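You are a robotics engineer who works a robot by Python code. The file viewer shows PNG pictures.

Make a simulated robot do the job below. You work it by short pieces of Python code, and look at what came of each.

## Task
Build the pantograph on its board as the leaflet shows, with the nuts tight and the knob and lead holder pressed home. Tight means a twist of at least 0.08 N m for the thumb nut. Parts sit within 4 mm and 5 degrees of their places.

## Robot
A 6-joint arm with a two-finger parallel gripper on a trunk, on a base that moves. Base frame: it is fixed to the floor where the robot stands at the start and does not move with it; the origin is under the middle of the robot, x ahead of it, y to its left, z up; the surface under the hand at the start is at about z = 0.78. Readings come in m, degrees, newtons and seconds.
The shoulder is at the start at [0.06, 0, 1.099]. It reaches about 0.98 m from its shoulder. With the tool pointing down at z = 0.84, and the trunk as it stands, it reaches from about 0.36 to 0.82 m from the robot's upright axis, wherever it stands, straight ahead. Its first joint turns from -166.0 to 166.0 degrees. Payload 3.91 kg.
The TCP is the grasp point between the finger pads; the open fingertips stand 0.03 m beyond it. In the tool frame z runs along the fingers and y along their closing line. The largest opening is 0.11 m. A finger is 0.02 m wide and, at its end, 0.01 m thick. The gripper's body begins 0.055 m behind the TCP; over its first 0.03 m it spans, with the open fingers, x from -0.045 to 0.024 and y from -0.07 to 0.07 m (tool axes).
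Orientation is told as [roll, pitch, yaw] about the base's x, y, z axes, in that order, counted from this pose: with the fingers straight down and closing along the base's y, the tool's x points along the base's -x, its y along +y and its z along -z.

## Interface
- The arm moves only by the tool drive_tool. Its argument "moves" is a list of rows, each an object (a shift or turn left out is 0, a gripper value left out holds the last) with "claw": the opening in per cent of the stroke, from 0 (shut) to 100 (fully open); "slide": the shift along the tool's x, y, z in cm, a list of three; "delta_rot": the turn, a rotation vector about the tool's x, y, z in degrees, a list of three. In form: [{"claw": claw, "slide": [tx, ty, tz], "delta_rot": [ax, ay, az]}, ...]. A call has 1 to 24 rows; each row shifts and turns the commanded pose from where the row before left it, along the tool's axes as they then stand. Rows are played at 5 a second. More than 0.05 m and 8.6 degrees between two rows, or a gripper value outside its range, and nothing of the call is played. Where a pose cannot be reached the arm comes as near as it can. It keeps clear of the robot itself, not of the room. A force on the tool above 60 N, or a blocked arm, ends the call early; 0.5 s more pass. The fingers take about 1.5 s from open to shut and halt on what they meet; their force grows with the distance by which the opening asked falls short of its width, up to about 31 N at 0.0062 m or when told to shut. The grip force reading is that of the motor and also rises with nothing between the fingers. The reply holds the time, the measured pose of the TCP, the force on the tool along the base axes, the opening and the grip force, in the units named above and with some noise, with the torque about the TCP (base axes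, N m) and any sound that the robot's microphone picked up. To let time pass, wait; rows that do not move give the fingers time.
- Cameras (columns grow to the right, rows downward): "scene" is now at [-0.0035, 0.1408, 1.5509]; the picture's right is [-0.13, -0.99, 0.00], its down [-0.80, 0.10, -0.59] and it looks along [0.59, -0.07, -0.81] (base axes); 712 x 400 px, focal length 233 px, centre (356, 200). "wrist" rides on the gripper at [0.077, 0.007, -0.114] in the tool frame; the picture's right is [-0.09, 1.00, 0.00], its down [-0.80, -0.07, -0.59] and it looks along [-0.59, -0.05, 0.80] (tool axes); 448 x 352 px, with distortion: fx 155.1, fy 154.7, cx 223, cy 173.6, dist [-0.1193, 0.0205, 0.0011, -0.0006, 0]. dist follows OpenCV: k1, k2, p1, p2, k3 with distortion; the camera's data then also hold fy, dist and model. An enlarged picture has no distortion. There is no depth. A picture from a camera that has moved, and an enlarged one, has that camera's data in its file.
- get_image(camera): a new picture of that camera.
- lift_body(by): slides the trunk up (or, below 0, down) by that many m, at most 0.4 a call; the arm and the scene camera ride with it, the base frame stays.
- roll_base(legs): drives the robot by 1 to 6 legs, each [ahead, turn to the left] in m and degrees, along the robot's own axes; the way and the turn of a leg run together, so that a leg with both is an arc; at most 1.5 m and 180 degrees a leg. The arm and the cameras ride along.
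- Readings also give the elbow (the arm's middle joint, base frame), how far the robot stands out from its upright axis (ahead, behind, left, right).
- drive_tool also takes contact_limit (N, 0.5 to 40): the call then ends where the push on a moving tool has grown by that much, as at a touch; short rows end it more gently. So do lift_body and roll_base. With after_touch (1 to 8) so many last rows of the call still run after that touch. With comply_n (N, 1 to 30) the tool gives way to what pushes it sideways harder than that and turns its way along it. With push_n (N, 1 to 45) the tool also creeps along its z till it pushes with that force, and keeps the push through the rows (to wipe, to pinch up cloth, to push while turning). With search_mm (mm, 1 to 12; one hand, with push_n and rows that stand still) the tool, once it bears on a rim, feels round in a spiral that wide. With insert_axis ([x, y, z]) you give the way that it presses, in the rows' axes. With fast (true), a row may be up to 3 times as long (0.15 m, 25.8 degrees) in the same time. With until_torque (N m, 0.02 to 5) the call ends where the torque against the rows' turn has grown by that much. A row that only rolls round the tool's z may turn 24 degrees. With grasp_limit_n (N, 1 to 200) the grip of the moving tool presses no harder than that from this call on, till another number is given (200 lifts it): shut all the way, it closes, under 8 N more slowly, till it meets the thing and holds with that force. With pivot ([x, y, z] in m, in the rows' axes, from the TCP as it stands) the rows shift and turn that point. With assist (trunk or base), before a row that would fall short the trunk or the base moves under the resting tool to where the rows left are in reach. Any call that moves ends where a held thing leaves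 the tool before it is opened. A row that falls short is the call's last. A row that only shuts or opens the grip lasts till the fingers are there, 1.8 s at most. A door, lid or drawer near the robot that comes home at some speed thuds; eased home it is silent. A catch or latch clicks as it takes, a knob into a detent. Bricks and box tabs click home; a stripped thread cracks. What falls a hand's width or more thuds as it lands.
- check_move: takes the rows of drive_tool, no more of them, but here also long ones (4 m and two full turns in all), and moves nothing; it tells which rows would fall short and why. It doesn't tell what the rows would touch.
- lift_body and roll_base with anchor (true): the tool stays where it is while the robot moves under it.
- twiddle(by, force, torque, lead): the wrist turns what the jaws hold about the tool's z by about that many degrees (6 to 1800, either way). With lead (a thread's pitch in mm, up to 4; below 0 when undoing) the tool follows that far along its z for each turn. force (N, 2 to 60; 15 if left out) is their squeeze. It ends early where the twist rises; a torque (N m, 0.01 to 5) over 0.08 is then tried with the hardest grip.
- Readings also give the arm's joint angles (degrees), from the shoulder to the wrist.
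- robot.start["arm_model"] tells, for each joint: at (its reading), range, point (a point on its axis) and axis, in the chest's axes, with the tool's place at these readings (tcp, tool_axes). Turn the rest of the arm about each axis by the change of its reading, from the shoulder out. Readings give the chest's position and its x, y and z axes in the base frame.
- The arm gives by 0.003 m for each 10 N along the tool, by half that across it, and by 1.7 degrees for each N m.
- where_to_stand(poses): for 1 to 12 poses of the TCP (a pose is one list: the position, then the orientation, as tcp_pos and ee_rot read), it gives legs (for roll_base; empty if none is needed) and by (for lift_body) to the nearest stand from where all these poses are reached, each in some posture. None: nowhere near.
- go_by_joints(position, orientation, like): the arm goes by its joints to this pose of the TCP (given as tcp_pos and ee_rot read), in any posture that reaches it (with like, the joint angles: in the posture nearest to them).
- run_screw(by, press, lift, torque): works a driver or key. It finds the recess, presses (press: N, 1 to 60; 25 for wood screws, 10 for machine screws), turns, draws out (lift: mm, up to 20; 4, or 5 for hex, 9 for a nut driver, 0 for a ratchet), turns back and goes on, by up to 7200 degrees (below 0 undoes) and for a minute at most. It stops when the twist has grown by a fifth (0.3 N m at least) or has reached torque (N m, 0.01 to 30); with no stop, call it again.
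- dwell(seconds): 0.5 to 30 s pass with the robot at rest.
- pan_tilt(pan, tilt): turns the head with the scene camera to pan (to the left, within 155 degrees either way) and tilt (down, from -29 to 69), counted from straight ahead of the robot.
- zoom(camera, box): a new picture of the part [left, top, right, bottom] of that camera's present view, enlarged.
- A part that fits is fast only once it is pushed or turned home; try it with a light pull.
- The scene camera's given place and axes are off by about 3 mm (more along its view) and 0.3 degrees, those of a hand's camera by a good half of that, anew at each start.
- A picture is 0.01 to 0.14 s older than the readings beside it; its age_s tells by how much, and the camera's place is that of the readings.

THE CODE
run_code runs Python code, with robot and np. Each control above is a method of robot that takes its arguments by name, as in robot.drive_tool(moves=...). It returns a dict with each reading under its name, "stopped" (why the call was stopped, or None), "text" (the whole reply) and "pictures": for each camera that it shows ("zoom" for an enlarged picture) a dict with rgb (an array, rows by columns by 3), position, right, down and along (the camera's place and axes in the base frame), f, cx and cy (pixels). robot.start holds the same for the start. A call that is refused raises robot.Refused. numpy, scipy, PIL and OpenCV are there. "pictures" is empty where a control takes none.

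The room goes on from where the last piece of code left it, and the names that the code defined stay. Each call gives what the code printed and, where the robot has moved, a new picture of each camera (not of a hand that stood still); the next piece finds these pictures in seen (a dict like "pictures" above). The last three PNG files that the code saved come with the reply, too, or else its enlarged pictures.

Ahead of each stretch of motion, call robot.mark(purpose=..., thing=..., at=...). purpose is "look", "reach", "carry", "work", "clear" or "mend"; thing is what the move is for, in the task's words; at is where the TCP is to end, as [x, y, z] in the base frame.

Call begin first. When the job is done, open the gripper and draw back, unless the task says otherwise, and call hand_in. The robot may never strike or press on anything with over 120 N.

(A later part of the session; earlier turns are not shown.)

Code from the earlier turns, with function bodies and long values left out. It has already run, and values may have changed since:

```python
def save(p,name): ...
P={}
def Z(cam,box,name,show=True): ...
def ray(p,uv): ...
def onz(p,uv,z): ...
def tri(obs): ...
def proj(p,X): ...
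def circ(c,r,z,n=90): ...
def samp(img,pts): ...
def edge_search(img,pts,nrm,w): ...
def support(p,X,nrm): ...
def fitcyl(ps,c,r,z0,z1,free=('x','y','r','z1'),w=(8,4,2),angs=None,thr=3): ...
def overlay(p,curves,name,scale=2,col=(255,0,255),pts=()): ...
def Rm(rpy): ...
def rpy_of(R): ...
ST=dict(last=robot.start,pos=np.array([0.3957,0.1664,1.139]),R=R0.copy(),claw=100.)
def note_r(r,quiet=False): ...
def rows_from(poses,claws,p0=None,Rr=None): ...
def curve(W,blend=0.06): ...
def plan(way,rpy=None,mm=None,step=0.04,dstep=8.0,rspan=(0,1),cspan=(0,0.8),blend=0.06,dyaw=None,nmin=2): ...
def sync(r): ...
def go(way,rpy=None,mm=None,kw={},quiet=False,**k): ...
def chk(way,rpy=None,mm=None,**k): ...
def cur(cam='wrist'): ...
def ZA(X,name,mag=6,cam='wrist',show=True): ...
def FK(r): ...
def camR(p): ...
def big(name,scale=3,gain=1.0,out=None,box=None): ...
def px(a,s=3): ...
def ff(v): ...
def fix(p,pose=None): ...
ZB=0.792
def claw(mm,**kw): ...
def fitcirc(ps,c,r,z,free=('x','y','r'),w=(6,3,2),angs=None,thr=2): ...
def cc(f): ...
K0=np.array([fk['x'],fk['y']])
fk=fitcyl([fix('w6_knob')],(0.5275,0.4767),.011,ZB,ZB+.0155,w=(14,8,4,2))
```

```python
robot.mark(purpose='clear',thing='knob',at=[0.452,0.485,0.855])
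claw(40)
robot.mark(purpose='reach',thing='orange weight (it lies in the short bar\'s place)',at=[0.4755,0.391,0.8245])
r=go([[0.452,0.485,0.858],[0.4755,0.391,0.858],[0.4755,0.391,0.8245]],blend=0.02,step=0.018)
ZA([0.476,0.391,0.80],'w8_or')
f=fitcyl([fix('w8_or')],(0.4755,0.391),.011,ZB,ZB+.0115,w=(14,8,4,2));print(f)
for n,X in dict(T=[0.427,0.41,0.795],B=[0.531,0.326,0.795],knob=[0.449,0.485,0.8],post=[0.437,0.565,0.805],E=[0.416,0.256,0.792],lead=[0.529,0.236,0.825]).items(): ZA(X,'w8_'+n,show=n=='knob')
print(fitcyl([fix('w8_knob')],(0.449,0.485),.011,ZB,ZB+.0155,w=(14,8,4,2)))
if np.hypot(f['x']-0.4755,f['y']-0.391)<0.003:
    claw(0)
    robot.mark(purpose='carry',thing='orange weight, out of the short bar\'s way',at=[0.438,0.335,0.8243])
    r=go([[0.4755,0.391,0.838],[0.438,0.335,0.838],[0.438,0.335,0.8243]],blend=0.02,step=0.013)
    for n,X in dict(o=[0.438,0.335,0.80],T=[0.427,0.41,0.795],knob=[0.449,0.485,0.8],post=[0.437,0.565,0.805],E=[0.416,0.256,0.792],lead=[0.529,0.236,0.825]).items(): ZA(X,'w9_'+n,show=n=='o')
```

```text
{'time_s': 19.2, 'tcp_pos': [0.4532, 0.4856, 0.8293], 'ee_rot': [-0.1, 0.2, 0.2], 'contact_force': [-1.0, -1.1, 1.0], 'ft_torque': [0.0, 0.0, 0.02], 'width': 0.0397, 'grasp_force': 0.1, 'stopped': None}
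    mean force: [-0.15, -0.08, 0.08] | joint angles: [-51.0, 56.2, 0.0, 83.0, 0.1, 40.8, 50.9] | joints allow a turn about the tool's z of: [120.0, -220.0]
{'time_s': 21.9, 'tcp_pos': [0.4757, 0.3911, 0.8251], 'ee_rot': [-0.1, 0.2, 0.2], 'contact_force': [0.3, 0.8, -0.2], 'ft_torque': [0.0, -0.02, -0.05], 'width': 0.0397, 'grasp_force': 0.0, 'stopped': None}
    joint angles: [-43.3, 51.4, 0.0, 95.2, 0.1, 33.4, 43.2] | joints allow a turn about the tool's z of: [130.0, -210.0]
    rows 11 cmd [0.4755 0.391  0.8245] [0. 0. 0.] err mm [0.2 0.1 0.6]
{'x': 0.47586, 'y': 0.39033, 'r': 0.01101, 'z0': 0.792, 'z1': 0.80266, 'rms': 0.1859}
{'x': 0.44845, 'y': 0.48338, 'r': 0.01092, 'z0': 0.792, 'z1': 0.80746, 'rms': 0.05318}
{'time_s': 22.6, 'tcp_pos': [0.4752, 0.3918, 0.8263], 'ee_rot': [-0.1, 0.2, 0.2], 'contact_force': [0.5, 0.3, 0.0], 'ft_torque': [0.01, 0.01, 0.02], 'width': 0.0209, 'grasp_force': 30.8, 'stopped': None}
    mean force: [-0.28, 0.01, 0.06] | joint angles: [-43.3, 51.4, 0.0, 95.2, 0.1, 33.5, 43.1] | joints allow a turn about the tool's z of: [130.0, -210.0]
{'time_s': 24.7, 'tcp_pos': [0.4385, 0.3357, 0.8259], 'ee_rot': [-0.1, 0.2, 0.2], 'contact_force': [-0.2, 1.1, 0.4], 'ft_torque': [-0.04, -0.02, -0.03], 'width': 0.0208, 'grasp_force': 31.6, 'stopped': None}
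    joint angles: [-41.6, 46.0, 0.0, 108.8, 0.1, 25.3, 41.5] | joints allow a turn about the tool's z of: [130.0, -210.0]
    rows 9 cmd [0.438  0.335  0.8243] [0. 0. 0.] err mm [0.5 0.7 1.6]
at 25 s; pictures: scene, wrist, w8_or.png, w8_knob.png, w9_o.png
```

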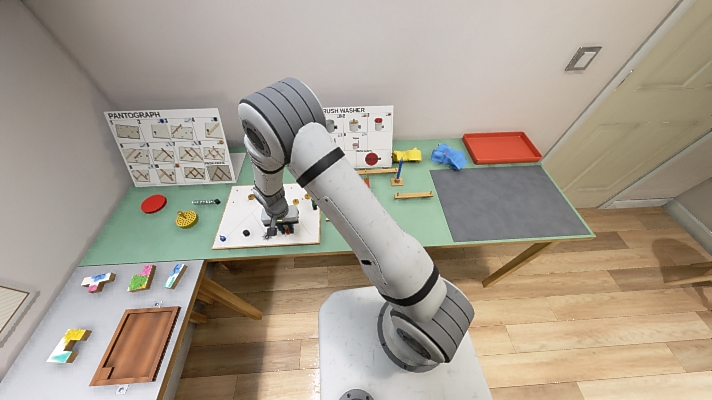

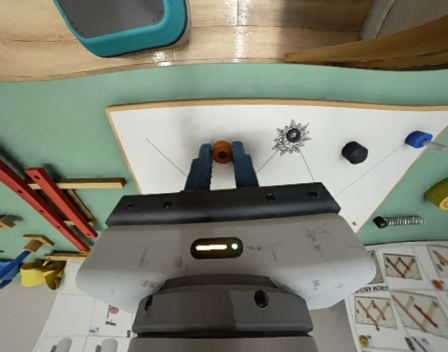

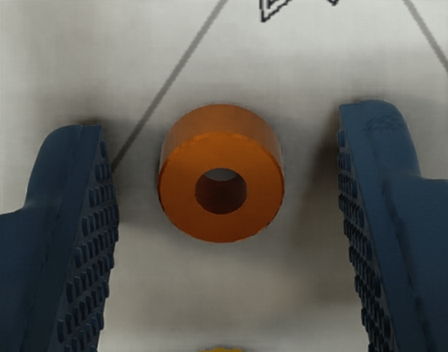

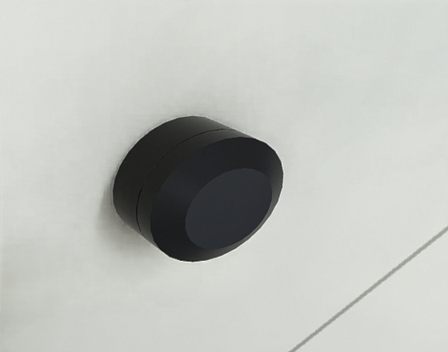

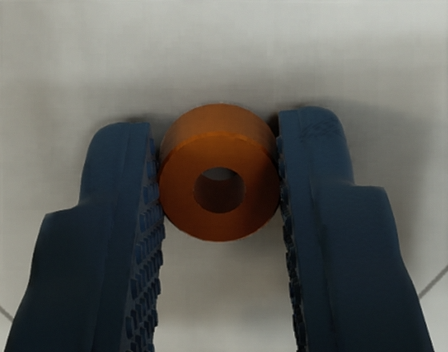

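```python
s=P['s0_board']
known=dict(blue=((0.4383,0.28655),.009,.0113),orange=((0.476,0.3908),.011,.0113),knob=((0.5279,0.477),.011,.0155),post=((0.4369,0.5648),.003,.029))
for k,(c,r_,h) in known.items():
    f=fitcyl([s],c,r_,ZB,ZB+h,w=(5,3,2));print(k,f,(np.array([f['x'],f['y']])-c)*1000)
for k,c in dict(nutC=(0.5315,0.386),nutL=(0.615,0.490),nutR1=(0.568,0.311),nutR2=(0.590,0.2636)).items(): print(k,fitcyl([s],c,.0125,ZB,ZB+.01,w=(5,3,2)))
s=P['s_board']
for k,uv in dict(A=(397.5,60.5),B=(481.5,170.5),T=(351,309.5)).items():
    c=onz(s,uv,ZB+.0015);print(k,fitcyl([s],c,.0115 if k!='T' else .007,ZB,ZB+.003,w=(4,3,2)))
print('E',onz(s,(578.5,299),ZB))
for uv in [(193,65),(270,62),(174,127),(249,118),(480,52),(552,49),(537.5,109.5)]: print('peg',onz(s,uv,ZB+.002))
l=P['s0_leaf'];ZT=0.78
br=onz(l,(471,299),ZT+.003);bl=onz(l,(165,312),ZT+.003);print(br,bl)
e=(bl-br)/np.linalg.norm(bl-br);o,d=ray(l,(480,33));print('top right',o+d*((br-o)@e)/(d@e))
s0=robot.start['pictures']['scene']
for z in (0.9,0.95,1.0): a,b=onz(s0,(316,107),z),onz(s0,(393.5,105.5),z);print(z,a,b,np.linalg.norm(a-b),np.linalg.norm(bl-br))
pb=onz(l,(496,366),ZT+.008);print('pen base',pb,[onz(l,(517,262),z) for z in(0.88,0.9,0.92,0.94)])
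b=P['s4_bars1']
print(onz(b,(80,82.5),0.7865),onz(b,(263,71),0.7925),onz(b,(447,61),0.798))
print(tri([(b,(80,82.5)),(fix('w4_lead'),(373.5,340.5))]))
print(tri([(b,(270,116)),(fix('w4_lead'),(37.5,316.5))]))
print(tri([(b,(196.5,201)),(fix('w4_lead'),(31.5,229.5))]))
print('leadtop',tri([(P['s_board'],(589,98)),(fix('w4_lead'),(65,283))]))
print('SW stud top',tri([(b,(460.5,201)),(fix('w1_sw'),(177,228))]),'base',tri([(b,(457,215.5)),(fix('w1_sw'),(231,192))]))
print('LW stud top',tri([(b,(448.5,45)),(fix('w1_pen'),(353,191))]),'base',tri([(b,(447,61)),(fix('w1_pen'),(382,155))]))
```

```text
blue {'x': 0.43688, 'y': 0.28643, 'r': 0.00883, 'z0': 0.792, 'z1': 0.80305, 'rms': 0.01235} [-1.42 -0.12]
orange {'x': 0.47467, 'y': 0.39054, 'r': 0.01085, 'z0': 0.792, 'z1': 0.80292, 'rms': 0.05669} [-1.33 -0.26]
knob {'x': 0.5264, 'y': 0.4766, 'r': 0.01082, 'z0': 0.792, 'z1': 0.8073, 'rms': 0.00663} [-1.5 -0.4]
post {'x': 0.43557, 'y': 0.56389, 'r': 0.00295, 'z0': 0.792, 'z1': 0.82088, 'rms': 0.10509} [-1.33 -0.91]
nutC {'x': 0.53139, 'y': 0.38588, 'r': 0.01251, 'z0': 0.792, 'z1': 0.80168, 'rms': 0.24092}
nutL {'x': 0.61471, 'y': 0.48997, 'r': 0.01244, 'z0': 0.792, 'z1': 0.80178, 'rms': 0.23768}
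nutR1 {'x': 0.56782, 'y': 0.31062, 'r': 0.01247, 'z0': 0.792, 'z1': 0.80184, 'rms': 0.23421}
nutR2 {'x': 0.58983, 'y': 0.26348, 'r': 0.0124, 'z0': 0.792, 'z1': 0.80179, 'rms': 0.22839}
A {'x': 0.64554, 'y': 0.39568, 'r': 0.01224, 'z0': 0.792, 'z1': 0.79476, 'rms': 0.00639}
B {'x': 0.53044, 'y': 0.32571, 'r': 0.01224, 'z0': 0.792, 'z1': 0.79483, 'rms': 0.00988}
T {'x': 0.42555, 'y': 0.41007, 'r': 0.0074, 'z0': 0.792, 'z1': 0.79485, 'rms': 0.18349}
E [0.4152 0.2555 0.792 ]
peg [0.6603 0.5549 0.794 ]
peg [0.6557 0.495  0.794 ]
peg [0.5999 0.5587 0.794 ]
peg [0.6015 0.5034 0.794 ]
peg [0.6452 0.3306 0.794 ]
peg [0.6411 0.2738 0.794 ]
peg [0.5819 0.2847 0.794 ]
[ 0.7233 -0.1144  0.783 ] [0.7449 0.205  0.783 ]
top right [ 0.8513 -0.123   1.0081]
0.9 [1.0572 0.2039 0.9   ] [ 1.0222 -0.1757  0.9   ] 0.38120097294323035 0.3201226902004096
0.95 [0.9757 0.1991 0.95  ] [ 0.9434 -0.1514  0.95  ] 0.3519183663259904 0.3201226902004096
1.0 [0.8943 0.1942 1.    ] [ 0.8646 -0.1271  1.    ] 0.32263575970875036 0.3201226902004096
pen base [ 0.6253 -0.1175  0.788 ] [array([ 0.6736, -0.1357,  0.88  ]), array([ 0.6534, -0.1275,  0.9   ]), array([ 0.6332, -0.1192,  0.92  ]), array([ 0.613, -0.111,  0.94 ])]
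[0.7105 0.1431 0.7865] [0.6994 0.0089 0.7925] [ 0.6872 -0.1255  0.798 ]
(array([0.709 , 0.1434, 0.7898]), [1.17, 1.17])
(array([0.645 , 0.0128, 0.8052]), [0.5, 0.5])
(array([0.5802, 0.073 , 0.8011]), [1.26, 1.26])
leadtop (array([0.5282, 0.2347, 0.8724]), [1.09, 1.09])
SW stud top (array([ 0.5432, -0.0976,  0.821 ]), [1.48, 1.48]) base (array([ 0.5444, -0.0982,  0.8033]), [1.27, 1.27])
LW stud top (array([ 0.6826, -0.1213,  0.822 ]), [1.71, 1.71]) base (array([ 0.6833, -0.1231,  0.8042]), [1.38, 1.38])
at 25 s; pictures: none, as the robot has not moved
```

```python
l=P['s0_leaf'];print('rail',onz(l,(45,268),1.139+.06),onz(l,(305,256),1.139+.06),'body',onz(l,(45,200),1.139+.10),onz(l,(281,190),1.139+.10))
robot.mark(purpose='clear',thing='orange weight',at=[0.438,0.335,0.93])
claw(32)
ZA([0.438,0.335,0.80],'w9_o2',show=False);print(fitcyl([fix('w9_o2')],(0.438,0.335),.011,ZB,ZB+.0115,w=(14,8,4,2)))
robot.mark(purpose='reach',thing='long wooden bar',at=[0.703,0.043,0.813])
r=go([[0.438,0.335,0.935],[0.702,0.043,0.935],[0.702,0.043,0.865]],[0,-2.4,-94.9],blend=0.05,step=0.035,rspan=(0.15,0.9))
for n,X in dict(hole=[0.7115,0.1434,0.787],mid=[0.702,0.03,0.79],side=[0.73,0.08,0.785]).items(): ZA(X,'w10_'+n,mag=6 if n=='hole' else 3)
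```

```text
rail [0.3768 0.2278 1.199 ] [0.3691 0.0996 1.199 ] body [0.3789 0.2194 1.239 ] [0.3722 0.1101 1.239 ]
{'time_s': 25.7, 'tcp_pos': [0.4373, 0.3362, 0.826], 'ee_rot': [-0.1, 0.2, 0.2], 'contact_force': [-0.2, 0.8, 0.1], 'ft_torque': [0.01, 0.05, 0.0], 'width': 0.0321, 'grasp_force': 0.0, 'stopped': None}
    mean force: [-0.24, -0.07, 0.64] | joint angles: [-41.7, 46.0, 0.0, 108.9, 0.0, 25.1, 41.6] | joints allow a turn about the tool's z of: [130.0, -210.0]
{'x': 0.43896, 'y': 0.33472, 'r': 0.01101, 'z0': 0.792, 'z1': 0.80255, 'rms': 0.1581}
{'time_s': 30.2, 'tcp_pos': [0.7005, 0.0434, 0.8643], 'ee_rot': [-0.1, -2.5, -95.0], 'contact_force': [-0.2, 0.2, 0.5], 'ft_torque': [0.03, 0.04, -0.01], 'width': 0.0321, 'grasp_force': 0.0, 'stopped': None}
    joint angles: [-4.6, 55.1, 0.0, 78.3, -3.3, 47.2, 101.9] | joints allow a turn about the tool's z of: [70.0, -270.0]
    rows 20 cmd [0.702 0.043 0.865] [  0.   -2.4 -94.9] err mm [-1.5  0.4 -0.7]
at 30 s; pictures: scene, wrist, w10_hole.png, w10_mid.png, w10_side.png
```

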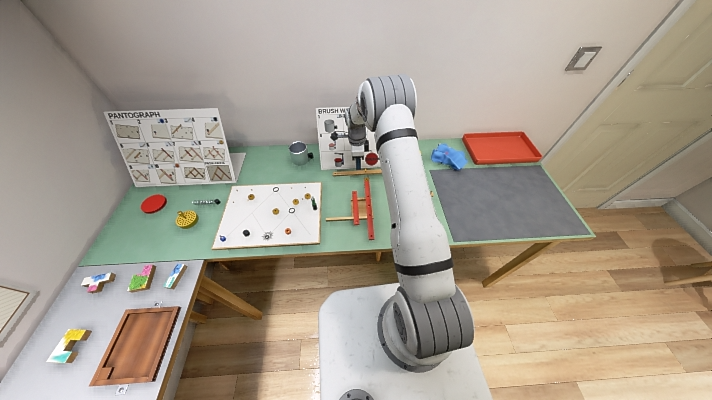

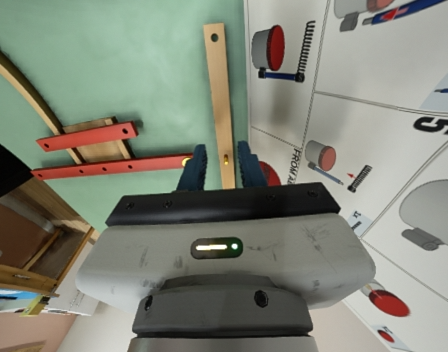

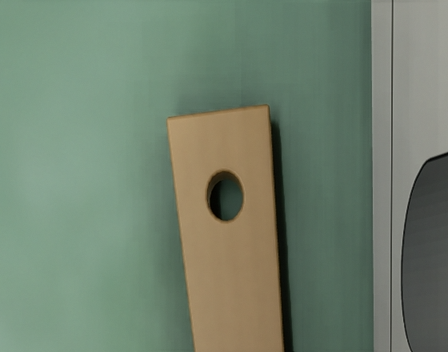

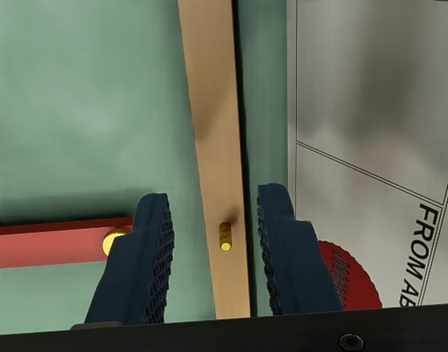

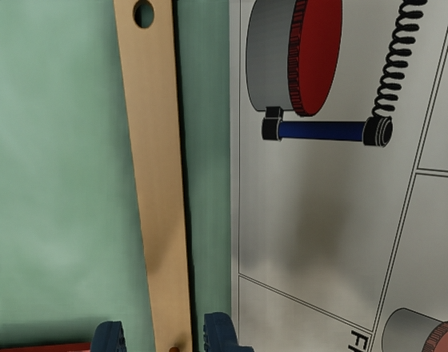

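```python
for n,X in dict(stud=[0.70,0.009,0.797],sr0=[0.58,0.073,0.80],sr1=[0.446,0.082,0.80],lr=[0.53,0.023,0.8],lr0=[0.40,0.037,0.8]).items(): ZA(X,'w10_'+n,show=n in('sr0','sr1'))
p=fix('w10_hole')
for z in (0.786,0.788,0.79):
    print(z,fitcirc([p],onz(p,(225,195),z),.004,z),onz(p,(167.5,117.5),z),onz(p,(268,105),z),np.linalg.norm(onz(p,(167.5,117.5),z)-onz(p,(268,105),z)))
print('leaflet',onz(p,(372.5,200),0.782))
p=fix('w10_mid');print('edges',[onz(p,uv,0.792) for uv in [(198,170),(242,170),(178,2),(233,2),(216,318),(250,316)]],'leaflet',onz(p,(287.5,170),0.782))
big('w10_stud',2)
```

```text
0.786 {'x': 0.71288, 'y': 0.14384, 'r': 0.0037, 'z': 0.786, 'rms': 0.24886, 'n': 60.0} [0.7042 0.1565 0.786 ] [0.7237 0.1547 0.786 ] 0.019564631355286754
0.788 {'x': 0.71292, 'y': 0.14364, 'r': 0.00367, 'z': 0.788, 'rms': 0.24043, 'n': 60.0} [0.7044 0.1561 0.788 ] [0.7236 0.1544 0.788 ] 0.019360872940884982
0.79 {'x': 0.71295, 'y': 0.14343, 'r': 0.00363, 'z': 0.79, 'rms': 0.22258, 'n': 60.0} [0.7045 0.1558 0.79  ] [0.7236 0.1541 0.79  ] 0.01915711452648321
leaflet [0.7431 0.1383 0.782 ]
edges [array([0.6941, 0.0404, 0.792 ]), array([0.7141, 0.0368, 0.792 ]), array([0.7001, 0.1063, 0.792 ]), array([0.72  , 0.1028, 0.792 ]), array([ 0.6857, -0.0548,  0.792 ]), array([ 0.706 , -0.0568,  0.792 ])] leaflet [0.7358 0.0282 0.782 ]
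at 30 s; pictures: w10_sr0.png, w10_sr1.png, w10_stud_big.png
```

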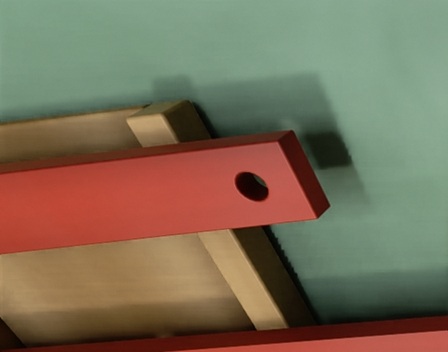

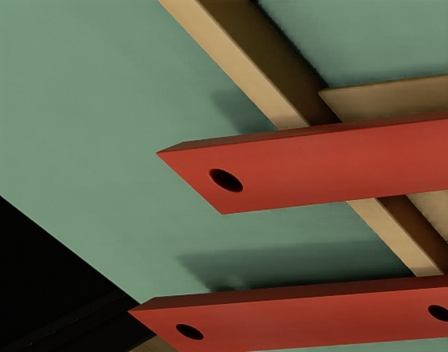

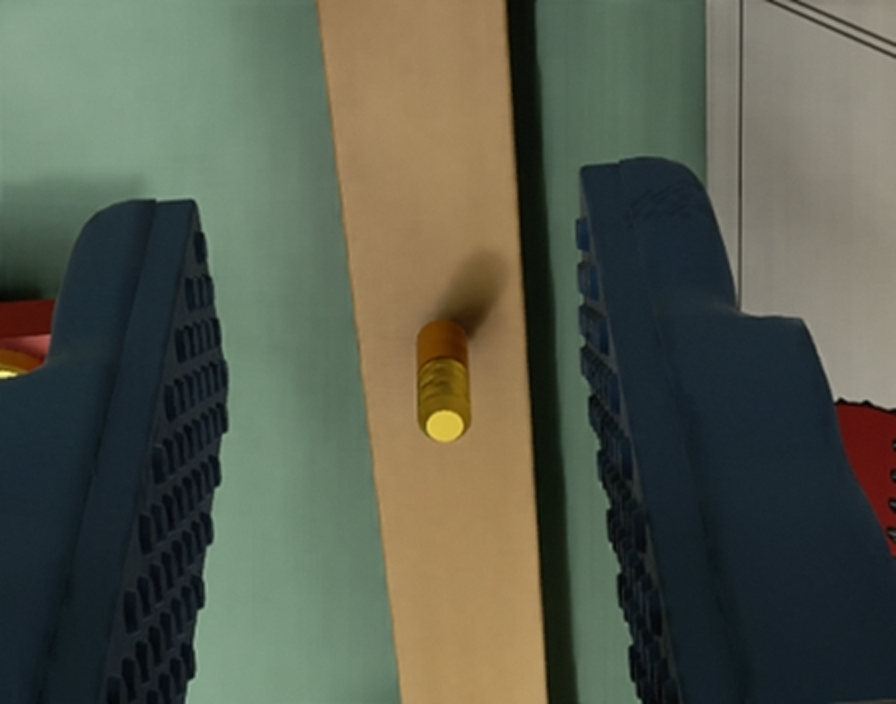

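```python
r=go([[0.7042,0.0475,0.845],[0.7042,0.0475,0.8128]],step=0.01,kw=dict(contact_limit=4))
for n,X in dict(hole=[0.7129,0.1438,0.787],stud=[0.702,0.025,0.797]).items(): ZA(X,'w11_'+n)
p=fix('w11_hole');print(fitcirc([p],(0.7129,0.1438),.0037,0.7865,w=(10,5,2)))
```

```text
{'time_s': 32.8, 'tcp_pos': [0.7043, 0.0456, 0.8132], 'ee_rot': [-0.1, -2.5, -95.0], 'contact_force': [-0.4, -0.2, -0.1], 'ft_torque': [0.0, 0.0, 0.04], 'width': 0.0321, 'grasp_force': 0.1, 'stopped': None}
    joint angles: [-4.9, 60.5, 0.0, 76.3, -3.5, 43.8, 102.5] | joints allow a turn about the tool's z of: [70.0, -270.0]
    rows 7 cmd [0.7042 0.0475 0.8128] [  0.   -2.4 -94.9] err mm [ 0.1 -1.9  0.4]
{'x': 0.71231, 'y': 0.14413, 'r': 0.00366, 'z': 0.7865, 'rms': 0.23469, 'n': 60.0}
at 33 s; pictures: scene, wrist, w11_hole.png, w11_stud.png
```

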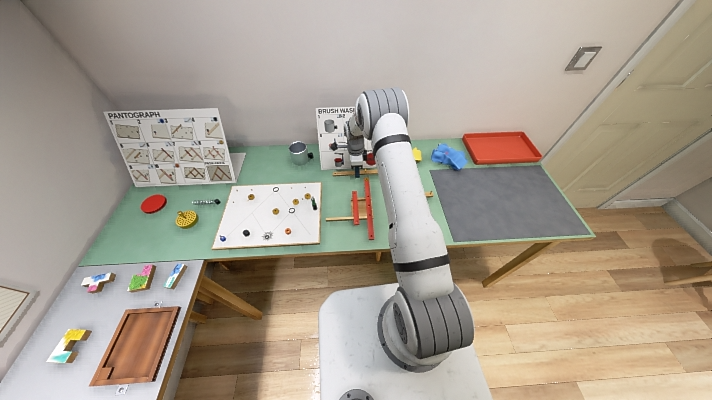

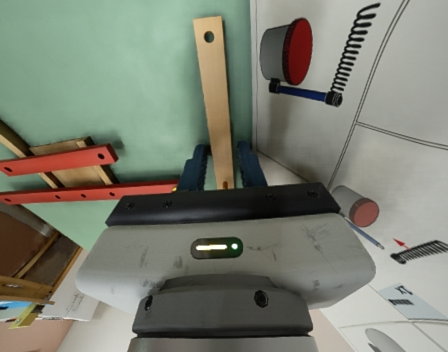

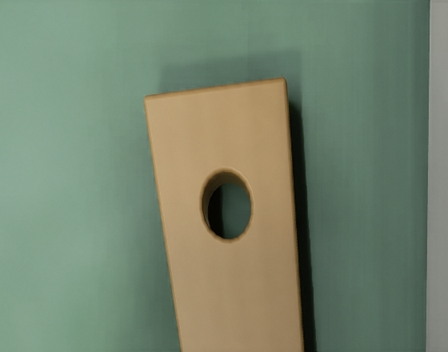

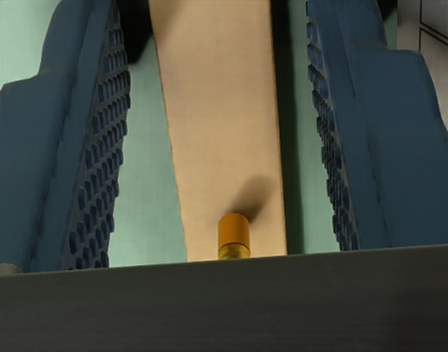

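```python
claw(0)
for n,X in dict(hole=[0.7129,0.1438,0.787],stud=[0.702,0.025,0.797]).items(): ZA(X,'w12_'+n,show=False)
def totool(X,pose=None):
    x,R=(ST['pos'],ST['R']) if pose is None else pose
    return R.T@(np.array(X)-x)
def fromtool(X,pose=None):
    x,R=(ST['pos'],ST['R']) if pose is None else pose
    return x+np.array(X)@R.T
f=fitcirc([fix('w12_hole')],(0.7123,0.1441),.0037,0.7865,w=(10,5,2));print(f)
hole_t=totool([f['x'],f['y'],f['z']]);print(hole_t)
robot.mark(purpose='carry',thing='long wooden bar',at=[0.5133,0.5035,0.832])
r=go([[0.700,0.055,0.94],[0.545,0.465,0.935],[0.533,0.488,0.868]],[0,0,-38.7],blend=0.05,step=0.032,rspan=(0.25,0.92))
ZA(fromtool(hole_t+[0.012,0,0]),'w13_hole');ZA(fromtool([-0.025,0,0.02]),'w13_stud')
for n,X in dict(T=[0.427,0.41,0.795],B=[0.531,0.326,0.795],knob=[0.449,0.485,0.8],post=[0.437,0.565,0.805],o=[0.439,0.335,0.8],nL=[0.616,0.49,0.797],nC=[0.533,0.386,0.797],pegs=[0.63,0.557,0.794]).items(): ZA(X,'w13_'+n,show=False)
```

```text
{'time_s': 33.4, 'tcp_pos': [0.7046, 0.0456, 0.8128], 'ee_rot': [-0.1, -2.5, -95.0], 'contact_force': [-0.7, 0.4, 0.4], 'ft_torque': [-0.02, -0.01, -0.04], 'width': 0.0188, 'grasp_force': 30.7, 'stopped': None}
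    mean force: [0.11, 0.18, 0.18] | joint angles: [-4.9, 60.6, 0.0, 76.2, -3.5, 43.8, 102.5] | joints allow a turn about the tool's z of: [70.0, -270.0]
{'x': 0.71253, 'y': 0.14409, 'r': 0.00367, 'z': 0.7865, 'rms': 0.3056, 'n': 60.0}
[0.098  0.     0.0222]
{'time_s': 38.6, 'tcp_pos': [0.5325, 0.4881, 0.8676], 'ee_rot': [-0.1, 0.2, -39.0], 'contact_force': [0.5, 0.1, -0.7], 'ft_torque': [-0.02, -0.04, -0.02], 'width': 0.0188, 'grasp_force': 31.0, 'stopped': None}
    joint angles: [-45.9, 59.5, 0.0, 68.1, 0.1, 52.4, 84.8] | joints allow a turn about the tool's z of: [80.0, -250.0]
    rows 24 cmd [0.533 0.488 0.868] [  0.    0.  -38.7] err mm [-0.5  0.1 -0.4]
at 39 s; pictures: scene, wrist, w13_hole.png, w13_stud.png
```

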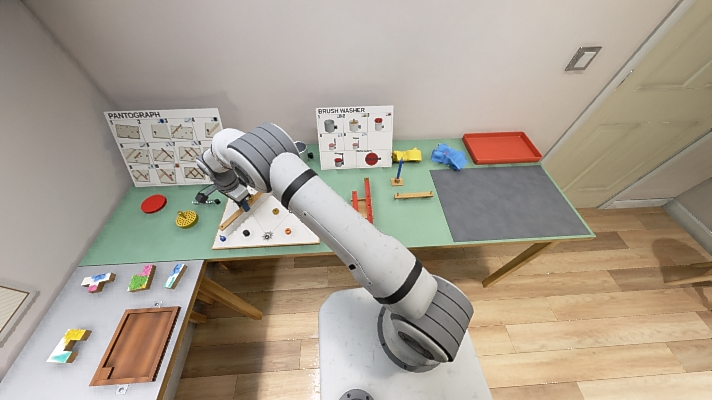

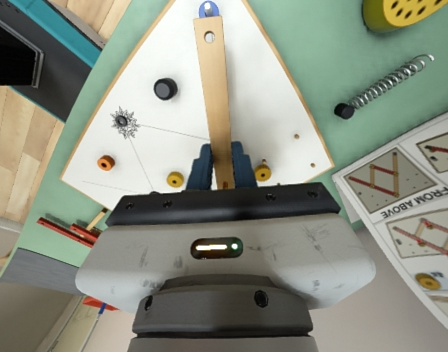

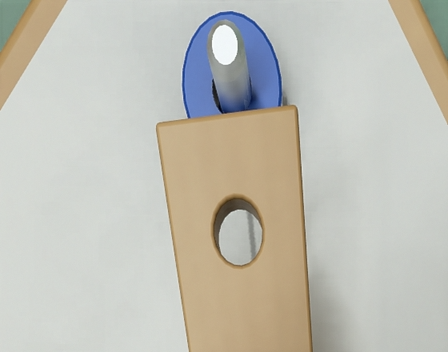

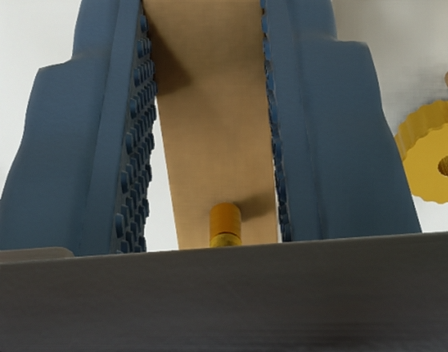

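```python
p=fix('w13_hole')
ft=fitcirc([p],onz(p,(224.5,45),0.822),.002,0.822,w=(3,2));print('post',ft)
h=fromtool(hole_t);fh=fitcirc([p],h,.0037,h[2],w=(4,2));print('hole',fh,h)
fT=fitcyl([fix('w13_T')],(0.427,0.4103),.0075,ZB,ZB+.003,w=(8,4,2),free=('x','y','r'),thr=8);print('T',fT)
for n in ('w1_T','w4_T','w6_T','w7_T','w8_T','w9_T'): print(n,fitcyl([fix(n)],(0.427,0.4103),.0075,ZB,ZB+.003,w=(6,4,2),free=('x','y','r'),thr=8))
for n,c,r_,hh in (('knob',(0.4485,0.4838),.011,.0155),('o',(0.439,0.335),.011,.0113),('nL',(0.616,0.4904),.0125,.01),('nC',(0.5328,0.3862),.0125,.01)):
    print(n,fitcyl([fix('w13_'+n)],c,r_,ZB,ZB+hh,w=(10,5,2)))
d=np.array([fT['x']-ft['x'],fT['y']-ft['y']]);print(np.linalg.norm(d),np.degrees(np.arctan2(d[1],d[0]))+55)
overlay(p,cc(ft)+cc(fh),'a',2);overlay(fix('w13_T'),cc(fT),'b',2)
q=fix('w13_stud');print('stud',totool(onz(q,(225.5,202),h[2])))
```

```text
post {'x': 0.43702, 'y': 0.56462, 'r': 0.00203, 'z': 0.822, 'rms': 0.0413, 'n': 60.0}
hole {'x': 0.4565, 'y': 0.54934, 'r': 0.00371, 'z': 0.84578, 'rms': 0.26147, 'n': 60.0} [0.4566 0.5493 0.8458]
T {'x': 0.42739, 'y': 0.4092, 'r': 0.0076, 'z0': 0.792, 'z1': 0.795, 'rms': 0.375}
w1_T {'x': 0.4269, 'y': 0.41094, 'r': 0.00753, 'z0': 0.792, 'z1': 0.795, 'rms': 0.24973}
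w4_T {'x': 0.42666, 'y': 0.40998, 'r': 0.00753, 'z0': 0.792, 'z1': 0.795, 'rms': 0.41428}
w6_T {'x': 0.42617, 'y': 0.41019, 'r': 0.00762, 'z0': 0.792, 'z1': 0.795, 'rms': 0.63414}
w7_T {'x': 0.42625, 'y': 0.41086, 'r': 0.00746, 'z0': 0.792, 'z1': 0.795, 'rms': 0.30085}
w8_T {'x': 0.42667, 'y': 0.40975, 'r': 0.00747, 'z0': 0.792, 'z1': 0.795, 'rms': 0.24484}
w9_T {'x': 0.42645, 'y': 0.40973, 'r': 0.00744, 'z0': 0.792, 'z1': 0.795, 'rms': 0.19037}
knob {'x': 0.44897, 'y': 0.48366, 'r': 0.01103, 'z0': 0.792, 'z1': 0.80739, 'rms': 0.14382}
o {'x': 0.43912, 'y': 0.33377, 'r': 0.011, 'z0': 0.792, 'z1': 0.8032, 'rms': 0.1343}
nL {'x': 0.61716, 'y': 0.49089, 'r': 0.0121, 'z0': 0.792, 'z1': 0.80326, 'rms': 0.56377}
nC {'x': 0.53412, 'y': 0.38531, 'r': 0.01265, 'z0': 0.792, 'z1': 0.80184, 'rms': 0.5034}
0.15571805707752714 -38.545578937188765
stud [-0.0358  0.0004  0.0222]
at 39 s; pictures: a.png, b.png
```

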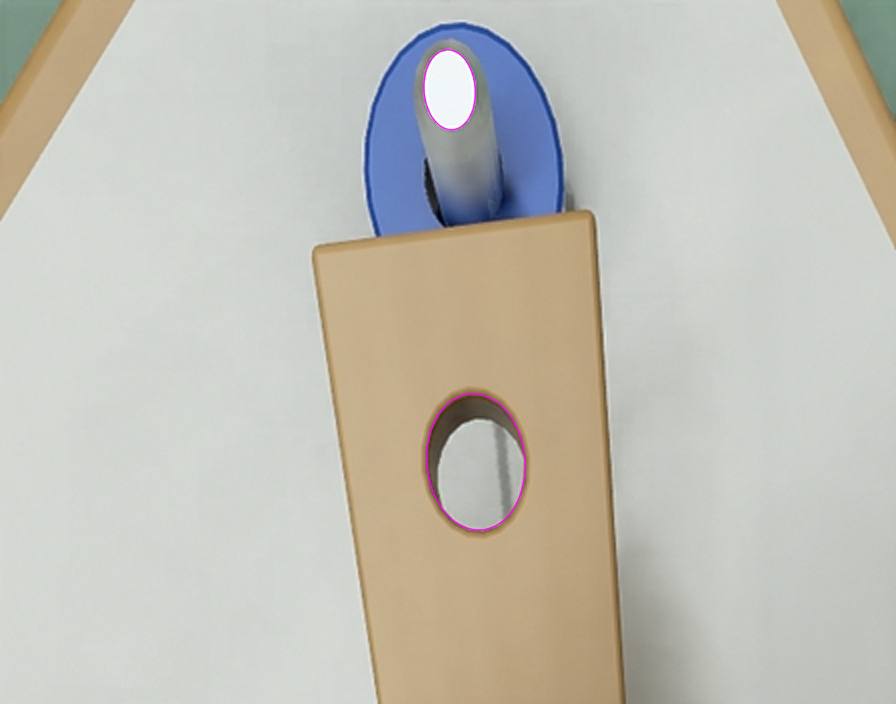

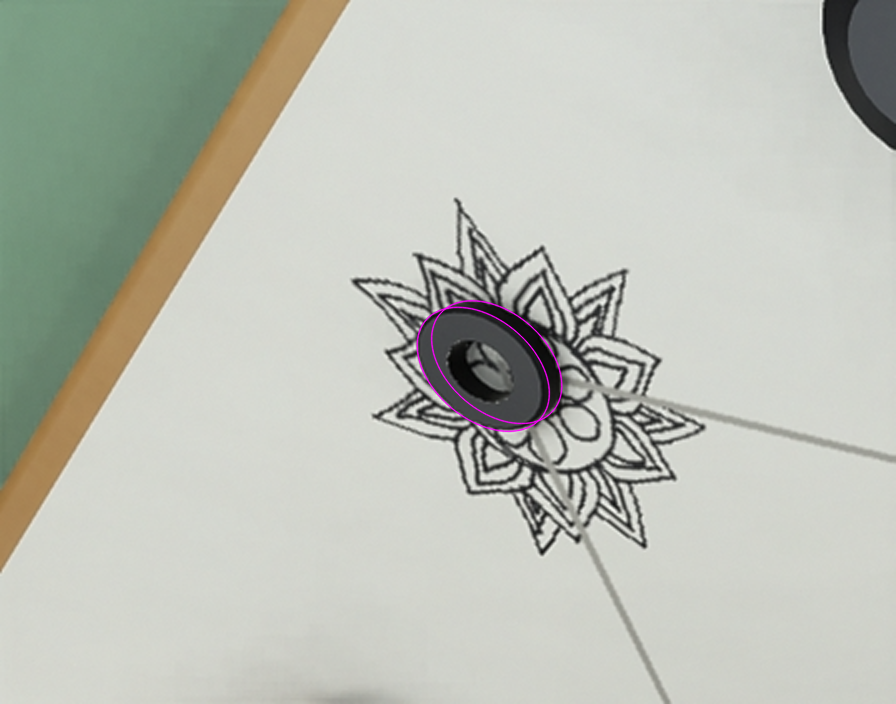

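```python
r=go([[0.5135,0.5033,0.863],[0.5135,0.5033,0.8535]],blend=0.01,step=0.008)
p=fix(ZA(fromtool(hole_t),'w14_hole'))
ft=fitcirc([p],(0.437,0.5646),.002,0.822,w=(8,3,2));print('post',ft)
h=fromtool(hole_t);fh=fitcirc([p],h,.0037,h[2],w=(3,2));print('hole',fh)
ZA([0.427,0.41,0.795],'w14_T',show=False)
fT=fitcyl([fix('w14_T')],(0.427,0.4103),.0075,ZB,ZB+.003,w=(8,4,2),free=('x','y','r'),thr=8);print('T',fT)
d=np.array([fT['x']-ft['x'],fT['y']-ft['y']]);print(np.linalg.norm(d),np.degrees(np.arctan2(d[1],d[0]))+55)
ZA([0.646,0.396,0.81],'s14_A',cam='scene',mag=10)
```

```text
{'time_s': 40.1, 'tcp_pos': [0.5138, 0.5043, 0.8542], 'ee_rot': [-0.2, 0.2, -39.0], 'contact_force': [0.1, -0.2, -0.2], 'ft_torque': [0.01, 0.03, 0.0], 'width': 0.0188, 'grasp_force': 30.8, 'stopped': None}
    joint angles: [-47.9, 60.5, 0.0, 68.4, 0.1, 51.2, 86.8] | joints allow a turn about the tool's z of: [80.0, -260.0]
    rows 6 cmd [0.5135 0.5033 0.8535] [  0.    0.  -38.7] err mm [0.3 1.  0.7]
post {'x': 0.43627, 'y': 0.5651, 'r': 0.00201, 'z': 0.822, 'rms': 0.0581, 'n': 60.0}
hole {'x': 0.43714, 'y': 0.5646, 'r': 0.00376, 'z': 0.83128, 'rms': 0.31965, 'n': 60.0}
T {'x': 0.42671, 'y': 0.41051, 'r': 0.00761, 'z0': 0.792, 'z1': 0.795, 'rms': 0.49056}
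0.15488531789682333 -38.538721766382494
at 40 s; pictures: scene, wrist, w14_hole.png, s14_A.png
```

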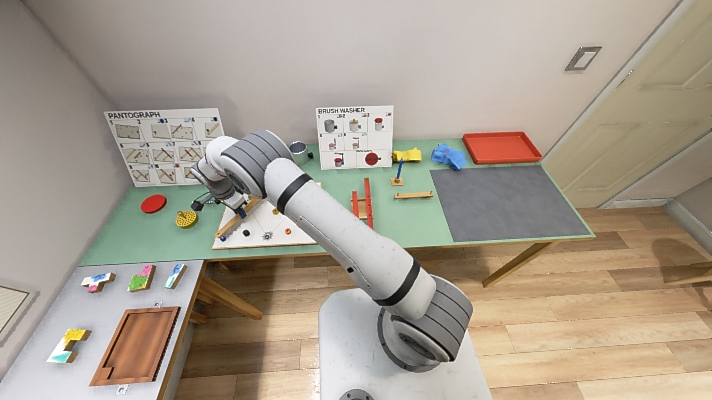

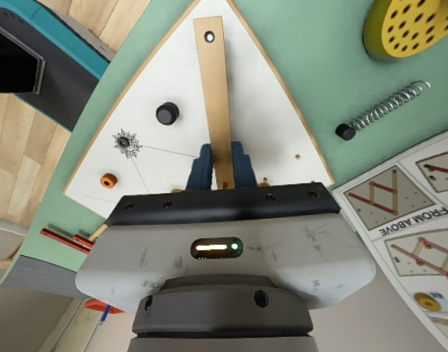

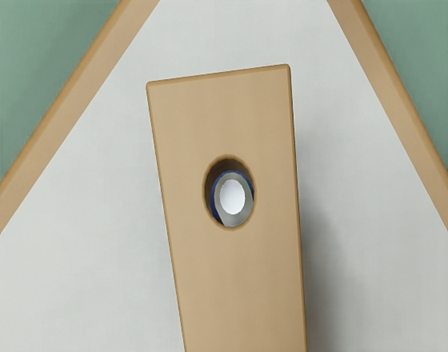

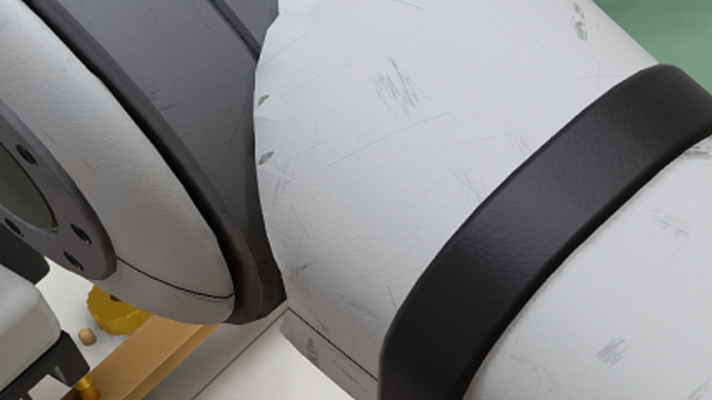

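```python
r=go([[0.5128,0.5037,0.8525],[0.5128,0.5037,0.8315]],blend=0.001,step=0.003,kw=dict(contact_limit=3))
p=fix(ZA(fromtool(hole_t),'w15_hole'))
ft=fitcirc([p],(0.437,0.5646),.002,0.822,w=(8,3,2));print('post',ft)
h=fromtool(hole_t);fh=fitcirc([p],h,.0037,h[2],w=(3,2));print('hole',fh)
ZA([0.427,0.41,0.795],'w15_T',show=False)
fT=fitcyl([fix('w15_T')],(0.427,0.4103),.0075,ZB,ZB+.003,w=(8,4,2),free=('x','y','r'),thr=8);print('T',fT)
d=np.array([fT['x']-ft['x'],fT['y']-ft['y']]);print(np.linalg.norm(d),np.degrees(np.arctan2(d[1],d[0]))+55)
ZA([0.47,0.535,0.81],'s15_O',cam='scene',mag=10);ZA(fromtool([-0.025,0,0.02]),'w15_stud');
```

```text
{'time_s': 42.4, 'tcp_pos': [0.5122, 0.5032, 0.8331], 'ee_rot': [-0.1, 0.1, -38.9], 'contact_force': [0.1, -0.2, -0.8], 'ft_torque': [-0.02, -0.03, 0.09], 'width': 0.0188, 'grasp_force': 31.3, 'stopped': None}
    joint angles: [-48.1, 62.4, 0.0, 68.3, 0.1, 49.4, 86.9] | joints allow a turn about the tool's z of: [80.0, -260.0]
    rows 10 cmd [0.5128 0.5037 0.8315] [  0.    0.  -38.7] err mm [-0.6 -0.5  1.6]
post {'x': 0.43718, 'y': 0.5652, 'r': 0.00201, 'z': 0.822, 'rms': 0.03826, 'n': 60.0}
hole {'x': 0.43643, 'y': 0.56485, 'r': 0.00375, 'z': 0.80928, 'rms': 0.58246, 'n': 60.0}
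T {'x': 0.42732, 'y': 0.41119, 'r': 0.00763, 'z0': 0.792, 'z1': 0.795, 'rms': 0.63891}
0.15432530479477438 -38.663180483204954
at 42 s; pictures: scene, wrist, w15_hole.png, s15_O.png, w15_stud.png
```

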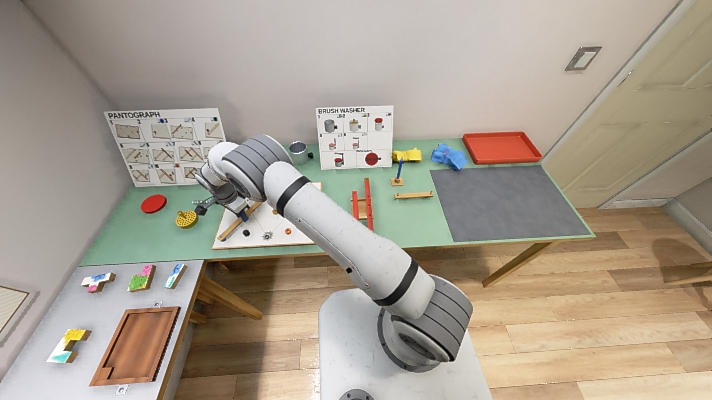

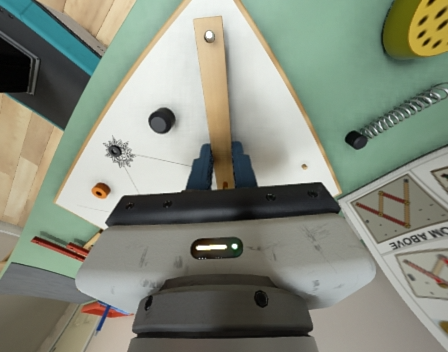

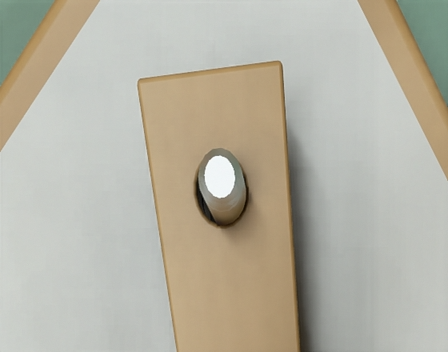

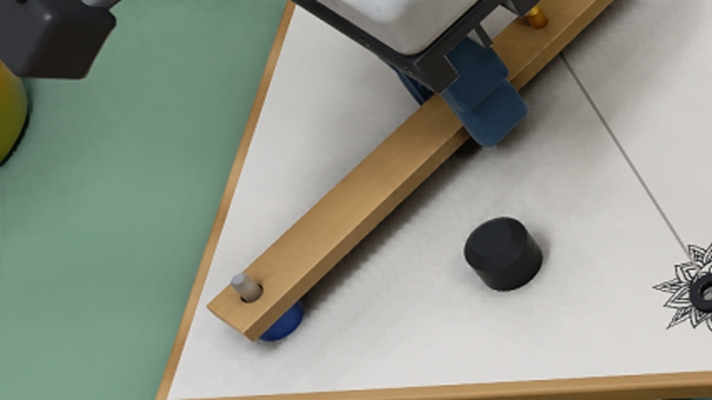

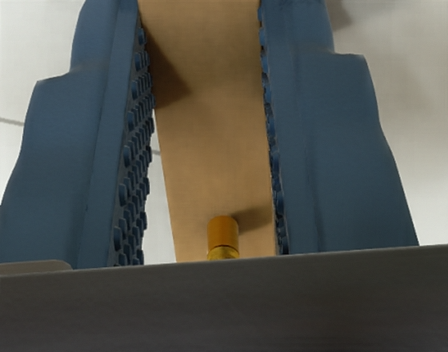

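```python
robot.mark(purpose='clear',thing='long wooden bar',at=[0.5128,0.5037,0.87])
claw(38)
robot.mark(purpose='reach',thing='knob',at=[0.4487,0.4838,0.828])
r=go([[0.5128,0.5037,0.872],[0.4487,0.4838,0.872],[0.4487,0.4838,0.828]],[0,0,51.3],blend=0.02,step=0.018,rspan=(0.25,0.9))
LM=dict(T=([0.4267,0.4103],.0075,0,.003),B=([0.5319,0.3259],.0125,0,.003),A=([0.6473,0.3959],.0125,0,.003),o=([0.4388,0.3345],.011,0,.0113),nC=([0.533,0.386],.0126,0,.0098),nL=([0.6163,0.4905],.0126,0,.0098),nR1=([0.5694,0.3108],.0126,0,.0098),nR2=([0.5914,0.2635],.0126,0,.0098),knob=([0.4487,0.4838],.011,0,.0155))
def meas(tag,names,show=(),w=(10,5,2)):
    out={}
    for n in names:
        c,r_,a,b=LM[n];p=fix(ZA([*c,ZB+(a+b)/2],tag+'_'+n,show=False))
        f=fitcyl([p],c,r_,ZB+a,ZB+b,w=w,free=('x','y','r'),thr=4);out[n]=f
        print(n,'(%.5f, %.5f) r %.2f rms %.2f  d'%(f['x'],f['y'],f['r']*1000,f['rms']),(np.array([f['x'],f['y']])-c)*1000)
        if n in show: overlay(p,cc(f),tag+'_'+n,2)
    return out
m=meas('w16',['knob','T','o','nC','B'],show=['knob'])
```

```text
{'time_s': 43.1, 'tcp_pos': [0.5123, 0.5032, 0.8328], 'ee_rot': [-0.1, 0.1, -38.9], 'contact_force': [-0.6, 1.0, -0.2], 'ft_torque': [0.0, -0.01, 0.0], 'width': 0.038, 'grasp_force': 0.1, 'stopped': None}
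    mean force: [-0.05, -0.09, 0.03] | joint angles: [-48.1, 62.5, 0.0, 68.1, 0.1, 49.5, 86.9] | joints allow a turn about the tool's z of: [80.0, -260.0]
{'time_s': 47.5, 'tcp_pos': [0.4486, 0.4851, 0.8289], 'ee_rot': [0.0, -0.1, 51.3], 'contact_force': [0.6, -0.1, 0.2], 'ft_torque': [0.0, 0.0, -0.01], 'width': 0.038, 'grasp_force': 0.0, 'stopped': None}
    joint angles: [-51.2, 56.0, 0.0, 83.7, 0.0, 40.2, -0.1] | joints allow a turn about the tool's z of: [170.0, -170.0]
    rows 20 cmd [0.4487 0.4838 0.828 ] [ 0.   0.  51.3] err mm [-0.1  1.3  0.9]
knob (0.44821, 0.48430) r 11.03 rms 0.20  d [-0.49  0.5 ]
T (0.42634, 0.40997) r 7.54 rms 0.21  d [-0.36 -0.33]
o (0.43790, 0.33447) r 11.01 rms 0.21  d [-0.9  -0.03]
nC (0.53351, 0.38552) r 12.76 rms 0.63  d [ 0.51 -0.48]
B (0.53264, 0.32450) r 12.60 rms 0.24  d [ 0.74 -1.4 ]
at 48 s; pictures: scene, wrist, w16_knob.png
```

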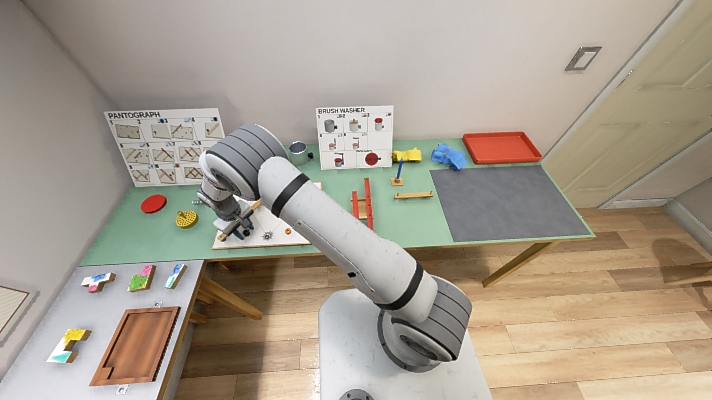

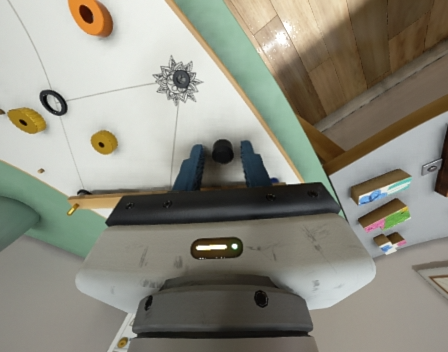

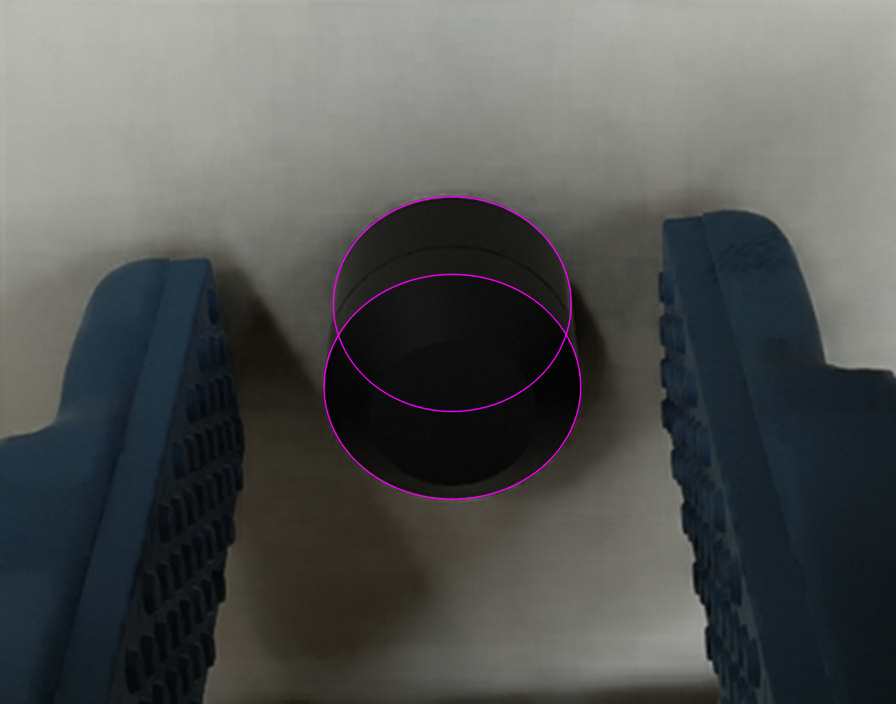

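```python
ZA([0.6473,0.3959,0.80],'w16_A')
claw(0)
robot.mark(purpose='carry',thing='knob',at=[0.4368,0.5649,0.86])
r=go([[0.4487,0.4838,0.888],[0.4368,0.5649,0.886]],blend=0.04,step=0.018)
p=fix(ZA([0.4368,0.5649,0.84],'w17_post'))
ZA([0.6473,0.3959,0.80],'w17_A')
m=meas('w17',['T','o','nC','B','nL'])
print(fitcyl([p],(0.4368,0.5649),.011,0.85,0.8655,w=(6,3,2),free=('x','y','r')))
print(fitcirc([p],(0.4368,0.5649),.002,0.822,w=(6,3,2)))
```

```text
{'time_s': 48.3, 'tcp_pos': [0.4486, 0.4851, 0.8288], 'ee_rot': [0.0, -0.1, 51.3], 'contact_force': [-0.4, -1.0, -1.1], 'ft_torque': [-0.01, 0.01, -0.01], 'width': 0.0204, 'grasp_force': 30.9, 'stopped': None}
    mean force: [0.14, 0.13, -0.2] | joint angles: [-51.2, 56.0, 0.0, 83.7, 0.0, 40.2, -0.1] | joints allow a turn about the tool's z of: [170.0, -170.0]
{'time_s': 50.4, 'tcp_pos': [0.4375, 0.5644, 0.8868], 'ee_rot': [0.0, -0.1, 51.3], 'contact_force': [0.3, -0.2, -0.6], 'ft_torque': [-0.01, 0.02, 0.01], 'width': 0.0204, 'grasp_force': 31.0, 'stopped': None}
    joint angles: [-56.3, 57.8, 0.0, 68.5, 0.0, 53.7, 5.0] | joints allow a turn about the tool's z of: [160.0, -170.0]
    rows 9 cmd [0.4368 0.5649 0.886 ] [ 0.   0.  51.3] err mm [ 0.7 -0.5  0.8]
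T (0.42602, 0.41042) r 7.87 rms 0.54  d [-0.68  0.12]
numpy/_core/fromnumeric.py:3860: RuntimeWarning: Mean of empty slice.
  return _methods._mean(a, axis=axis, dtype=dtype,
numpy/_core/_methods.py:144: RuntimeWarning: invalid value encountered in scalar divide
  ret = ret.dtype.type(ret / rcount)
o (0.43880, 0.33450) r 11.00 rms nan  d [0. 0.]
nC (0.53262, 0.38564) r 12.69 rms 0.49  d [-0.38 -0.36]
B (0.53176, 0.32482) r 12.56 rms 0.25  d [-0.14 -1.08]
nL (0.61639, 0.49016) r 12.71 rms 0.42  d [ 0.09 -0.34]
{'x': 0.43692, 'y': 0.56514, 'r': 0.01102, 'z0': 0.85, 'z1': 0.8655, 'rms': 0.19011}
{'x': 0.43656, 'y': 0.56493, 'r': 0.00224, 'z': 0.822, 'rms': 0.74008, 'n': 60.0}
at 50 s; pictures: scene, wrist, w16_A.png, w17_post.png, w17_A.png
```

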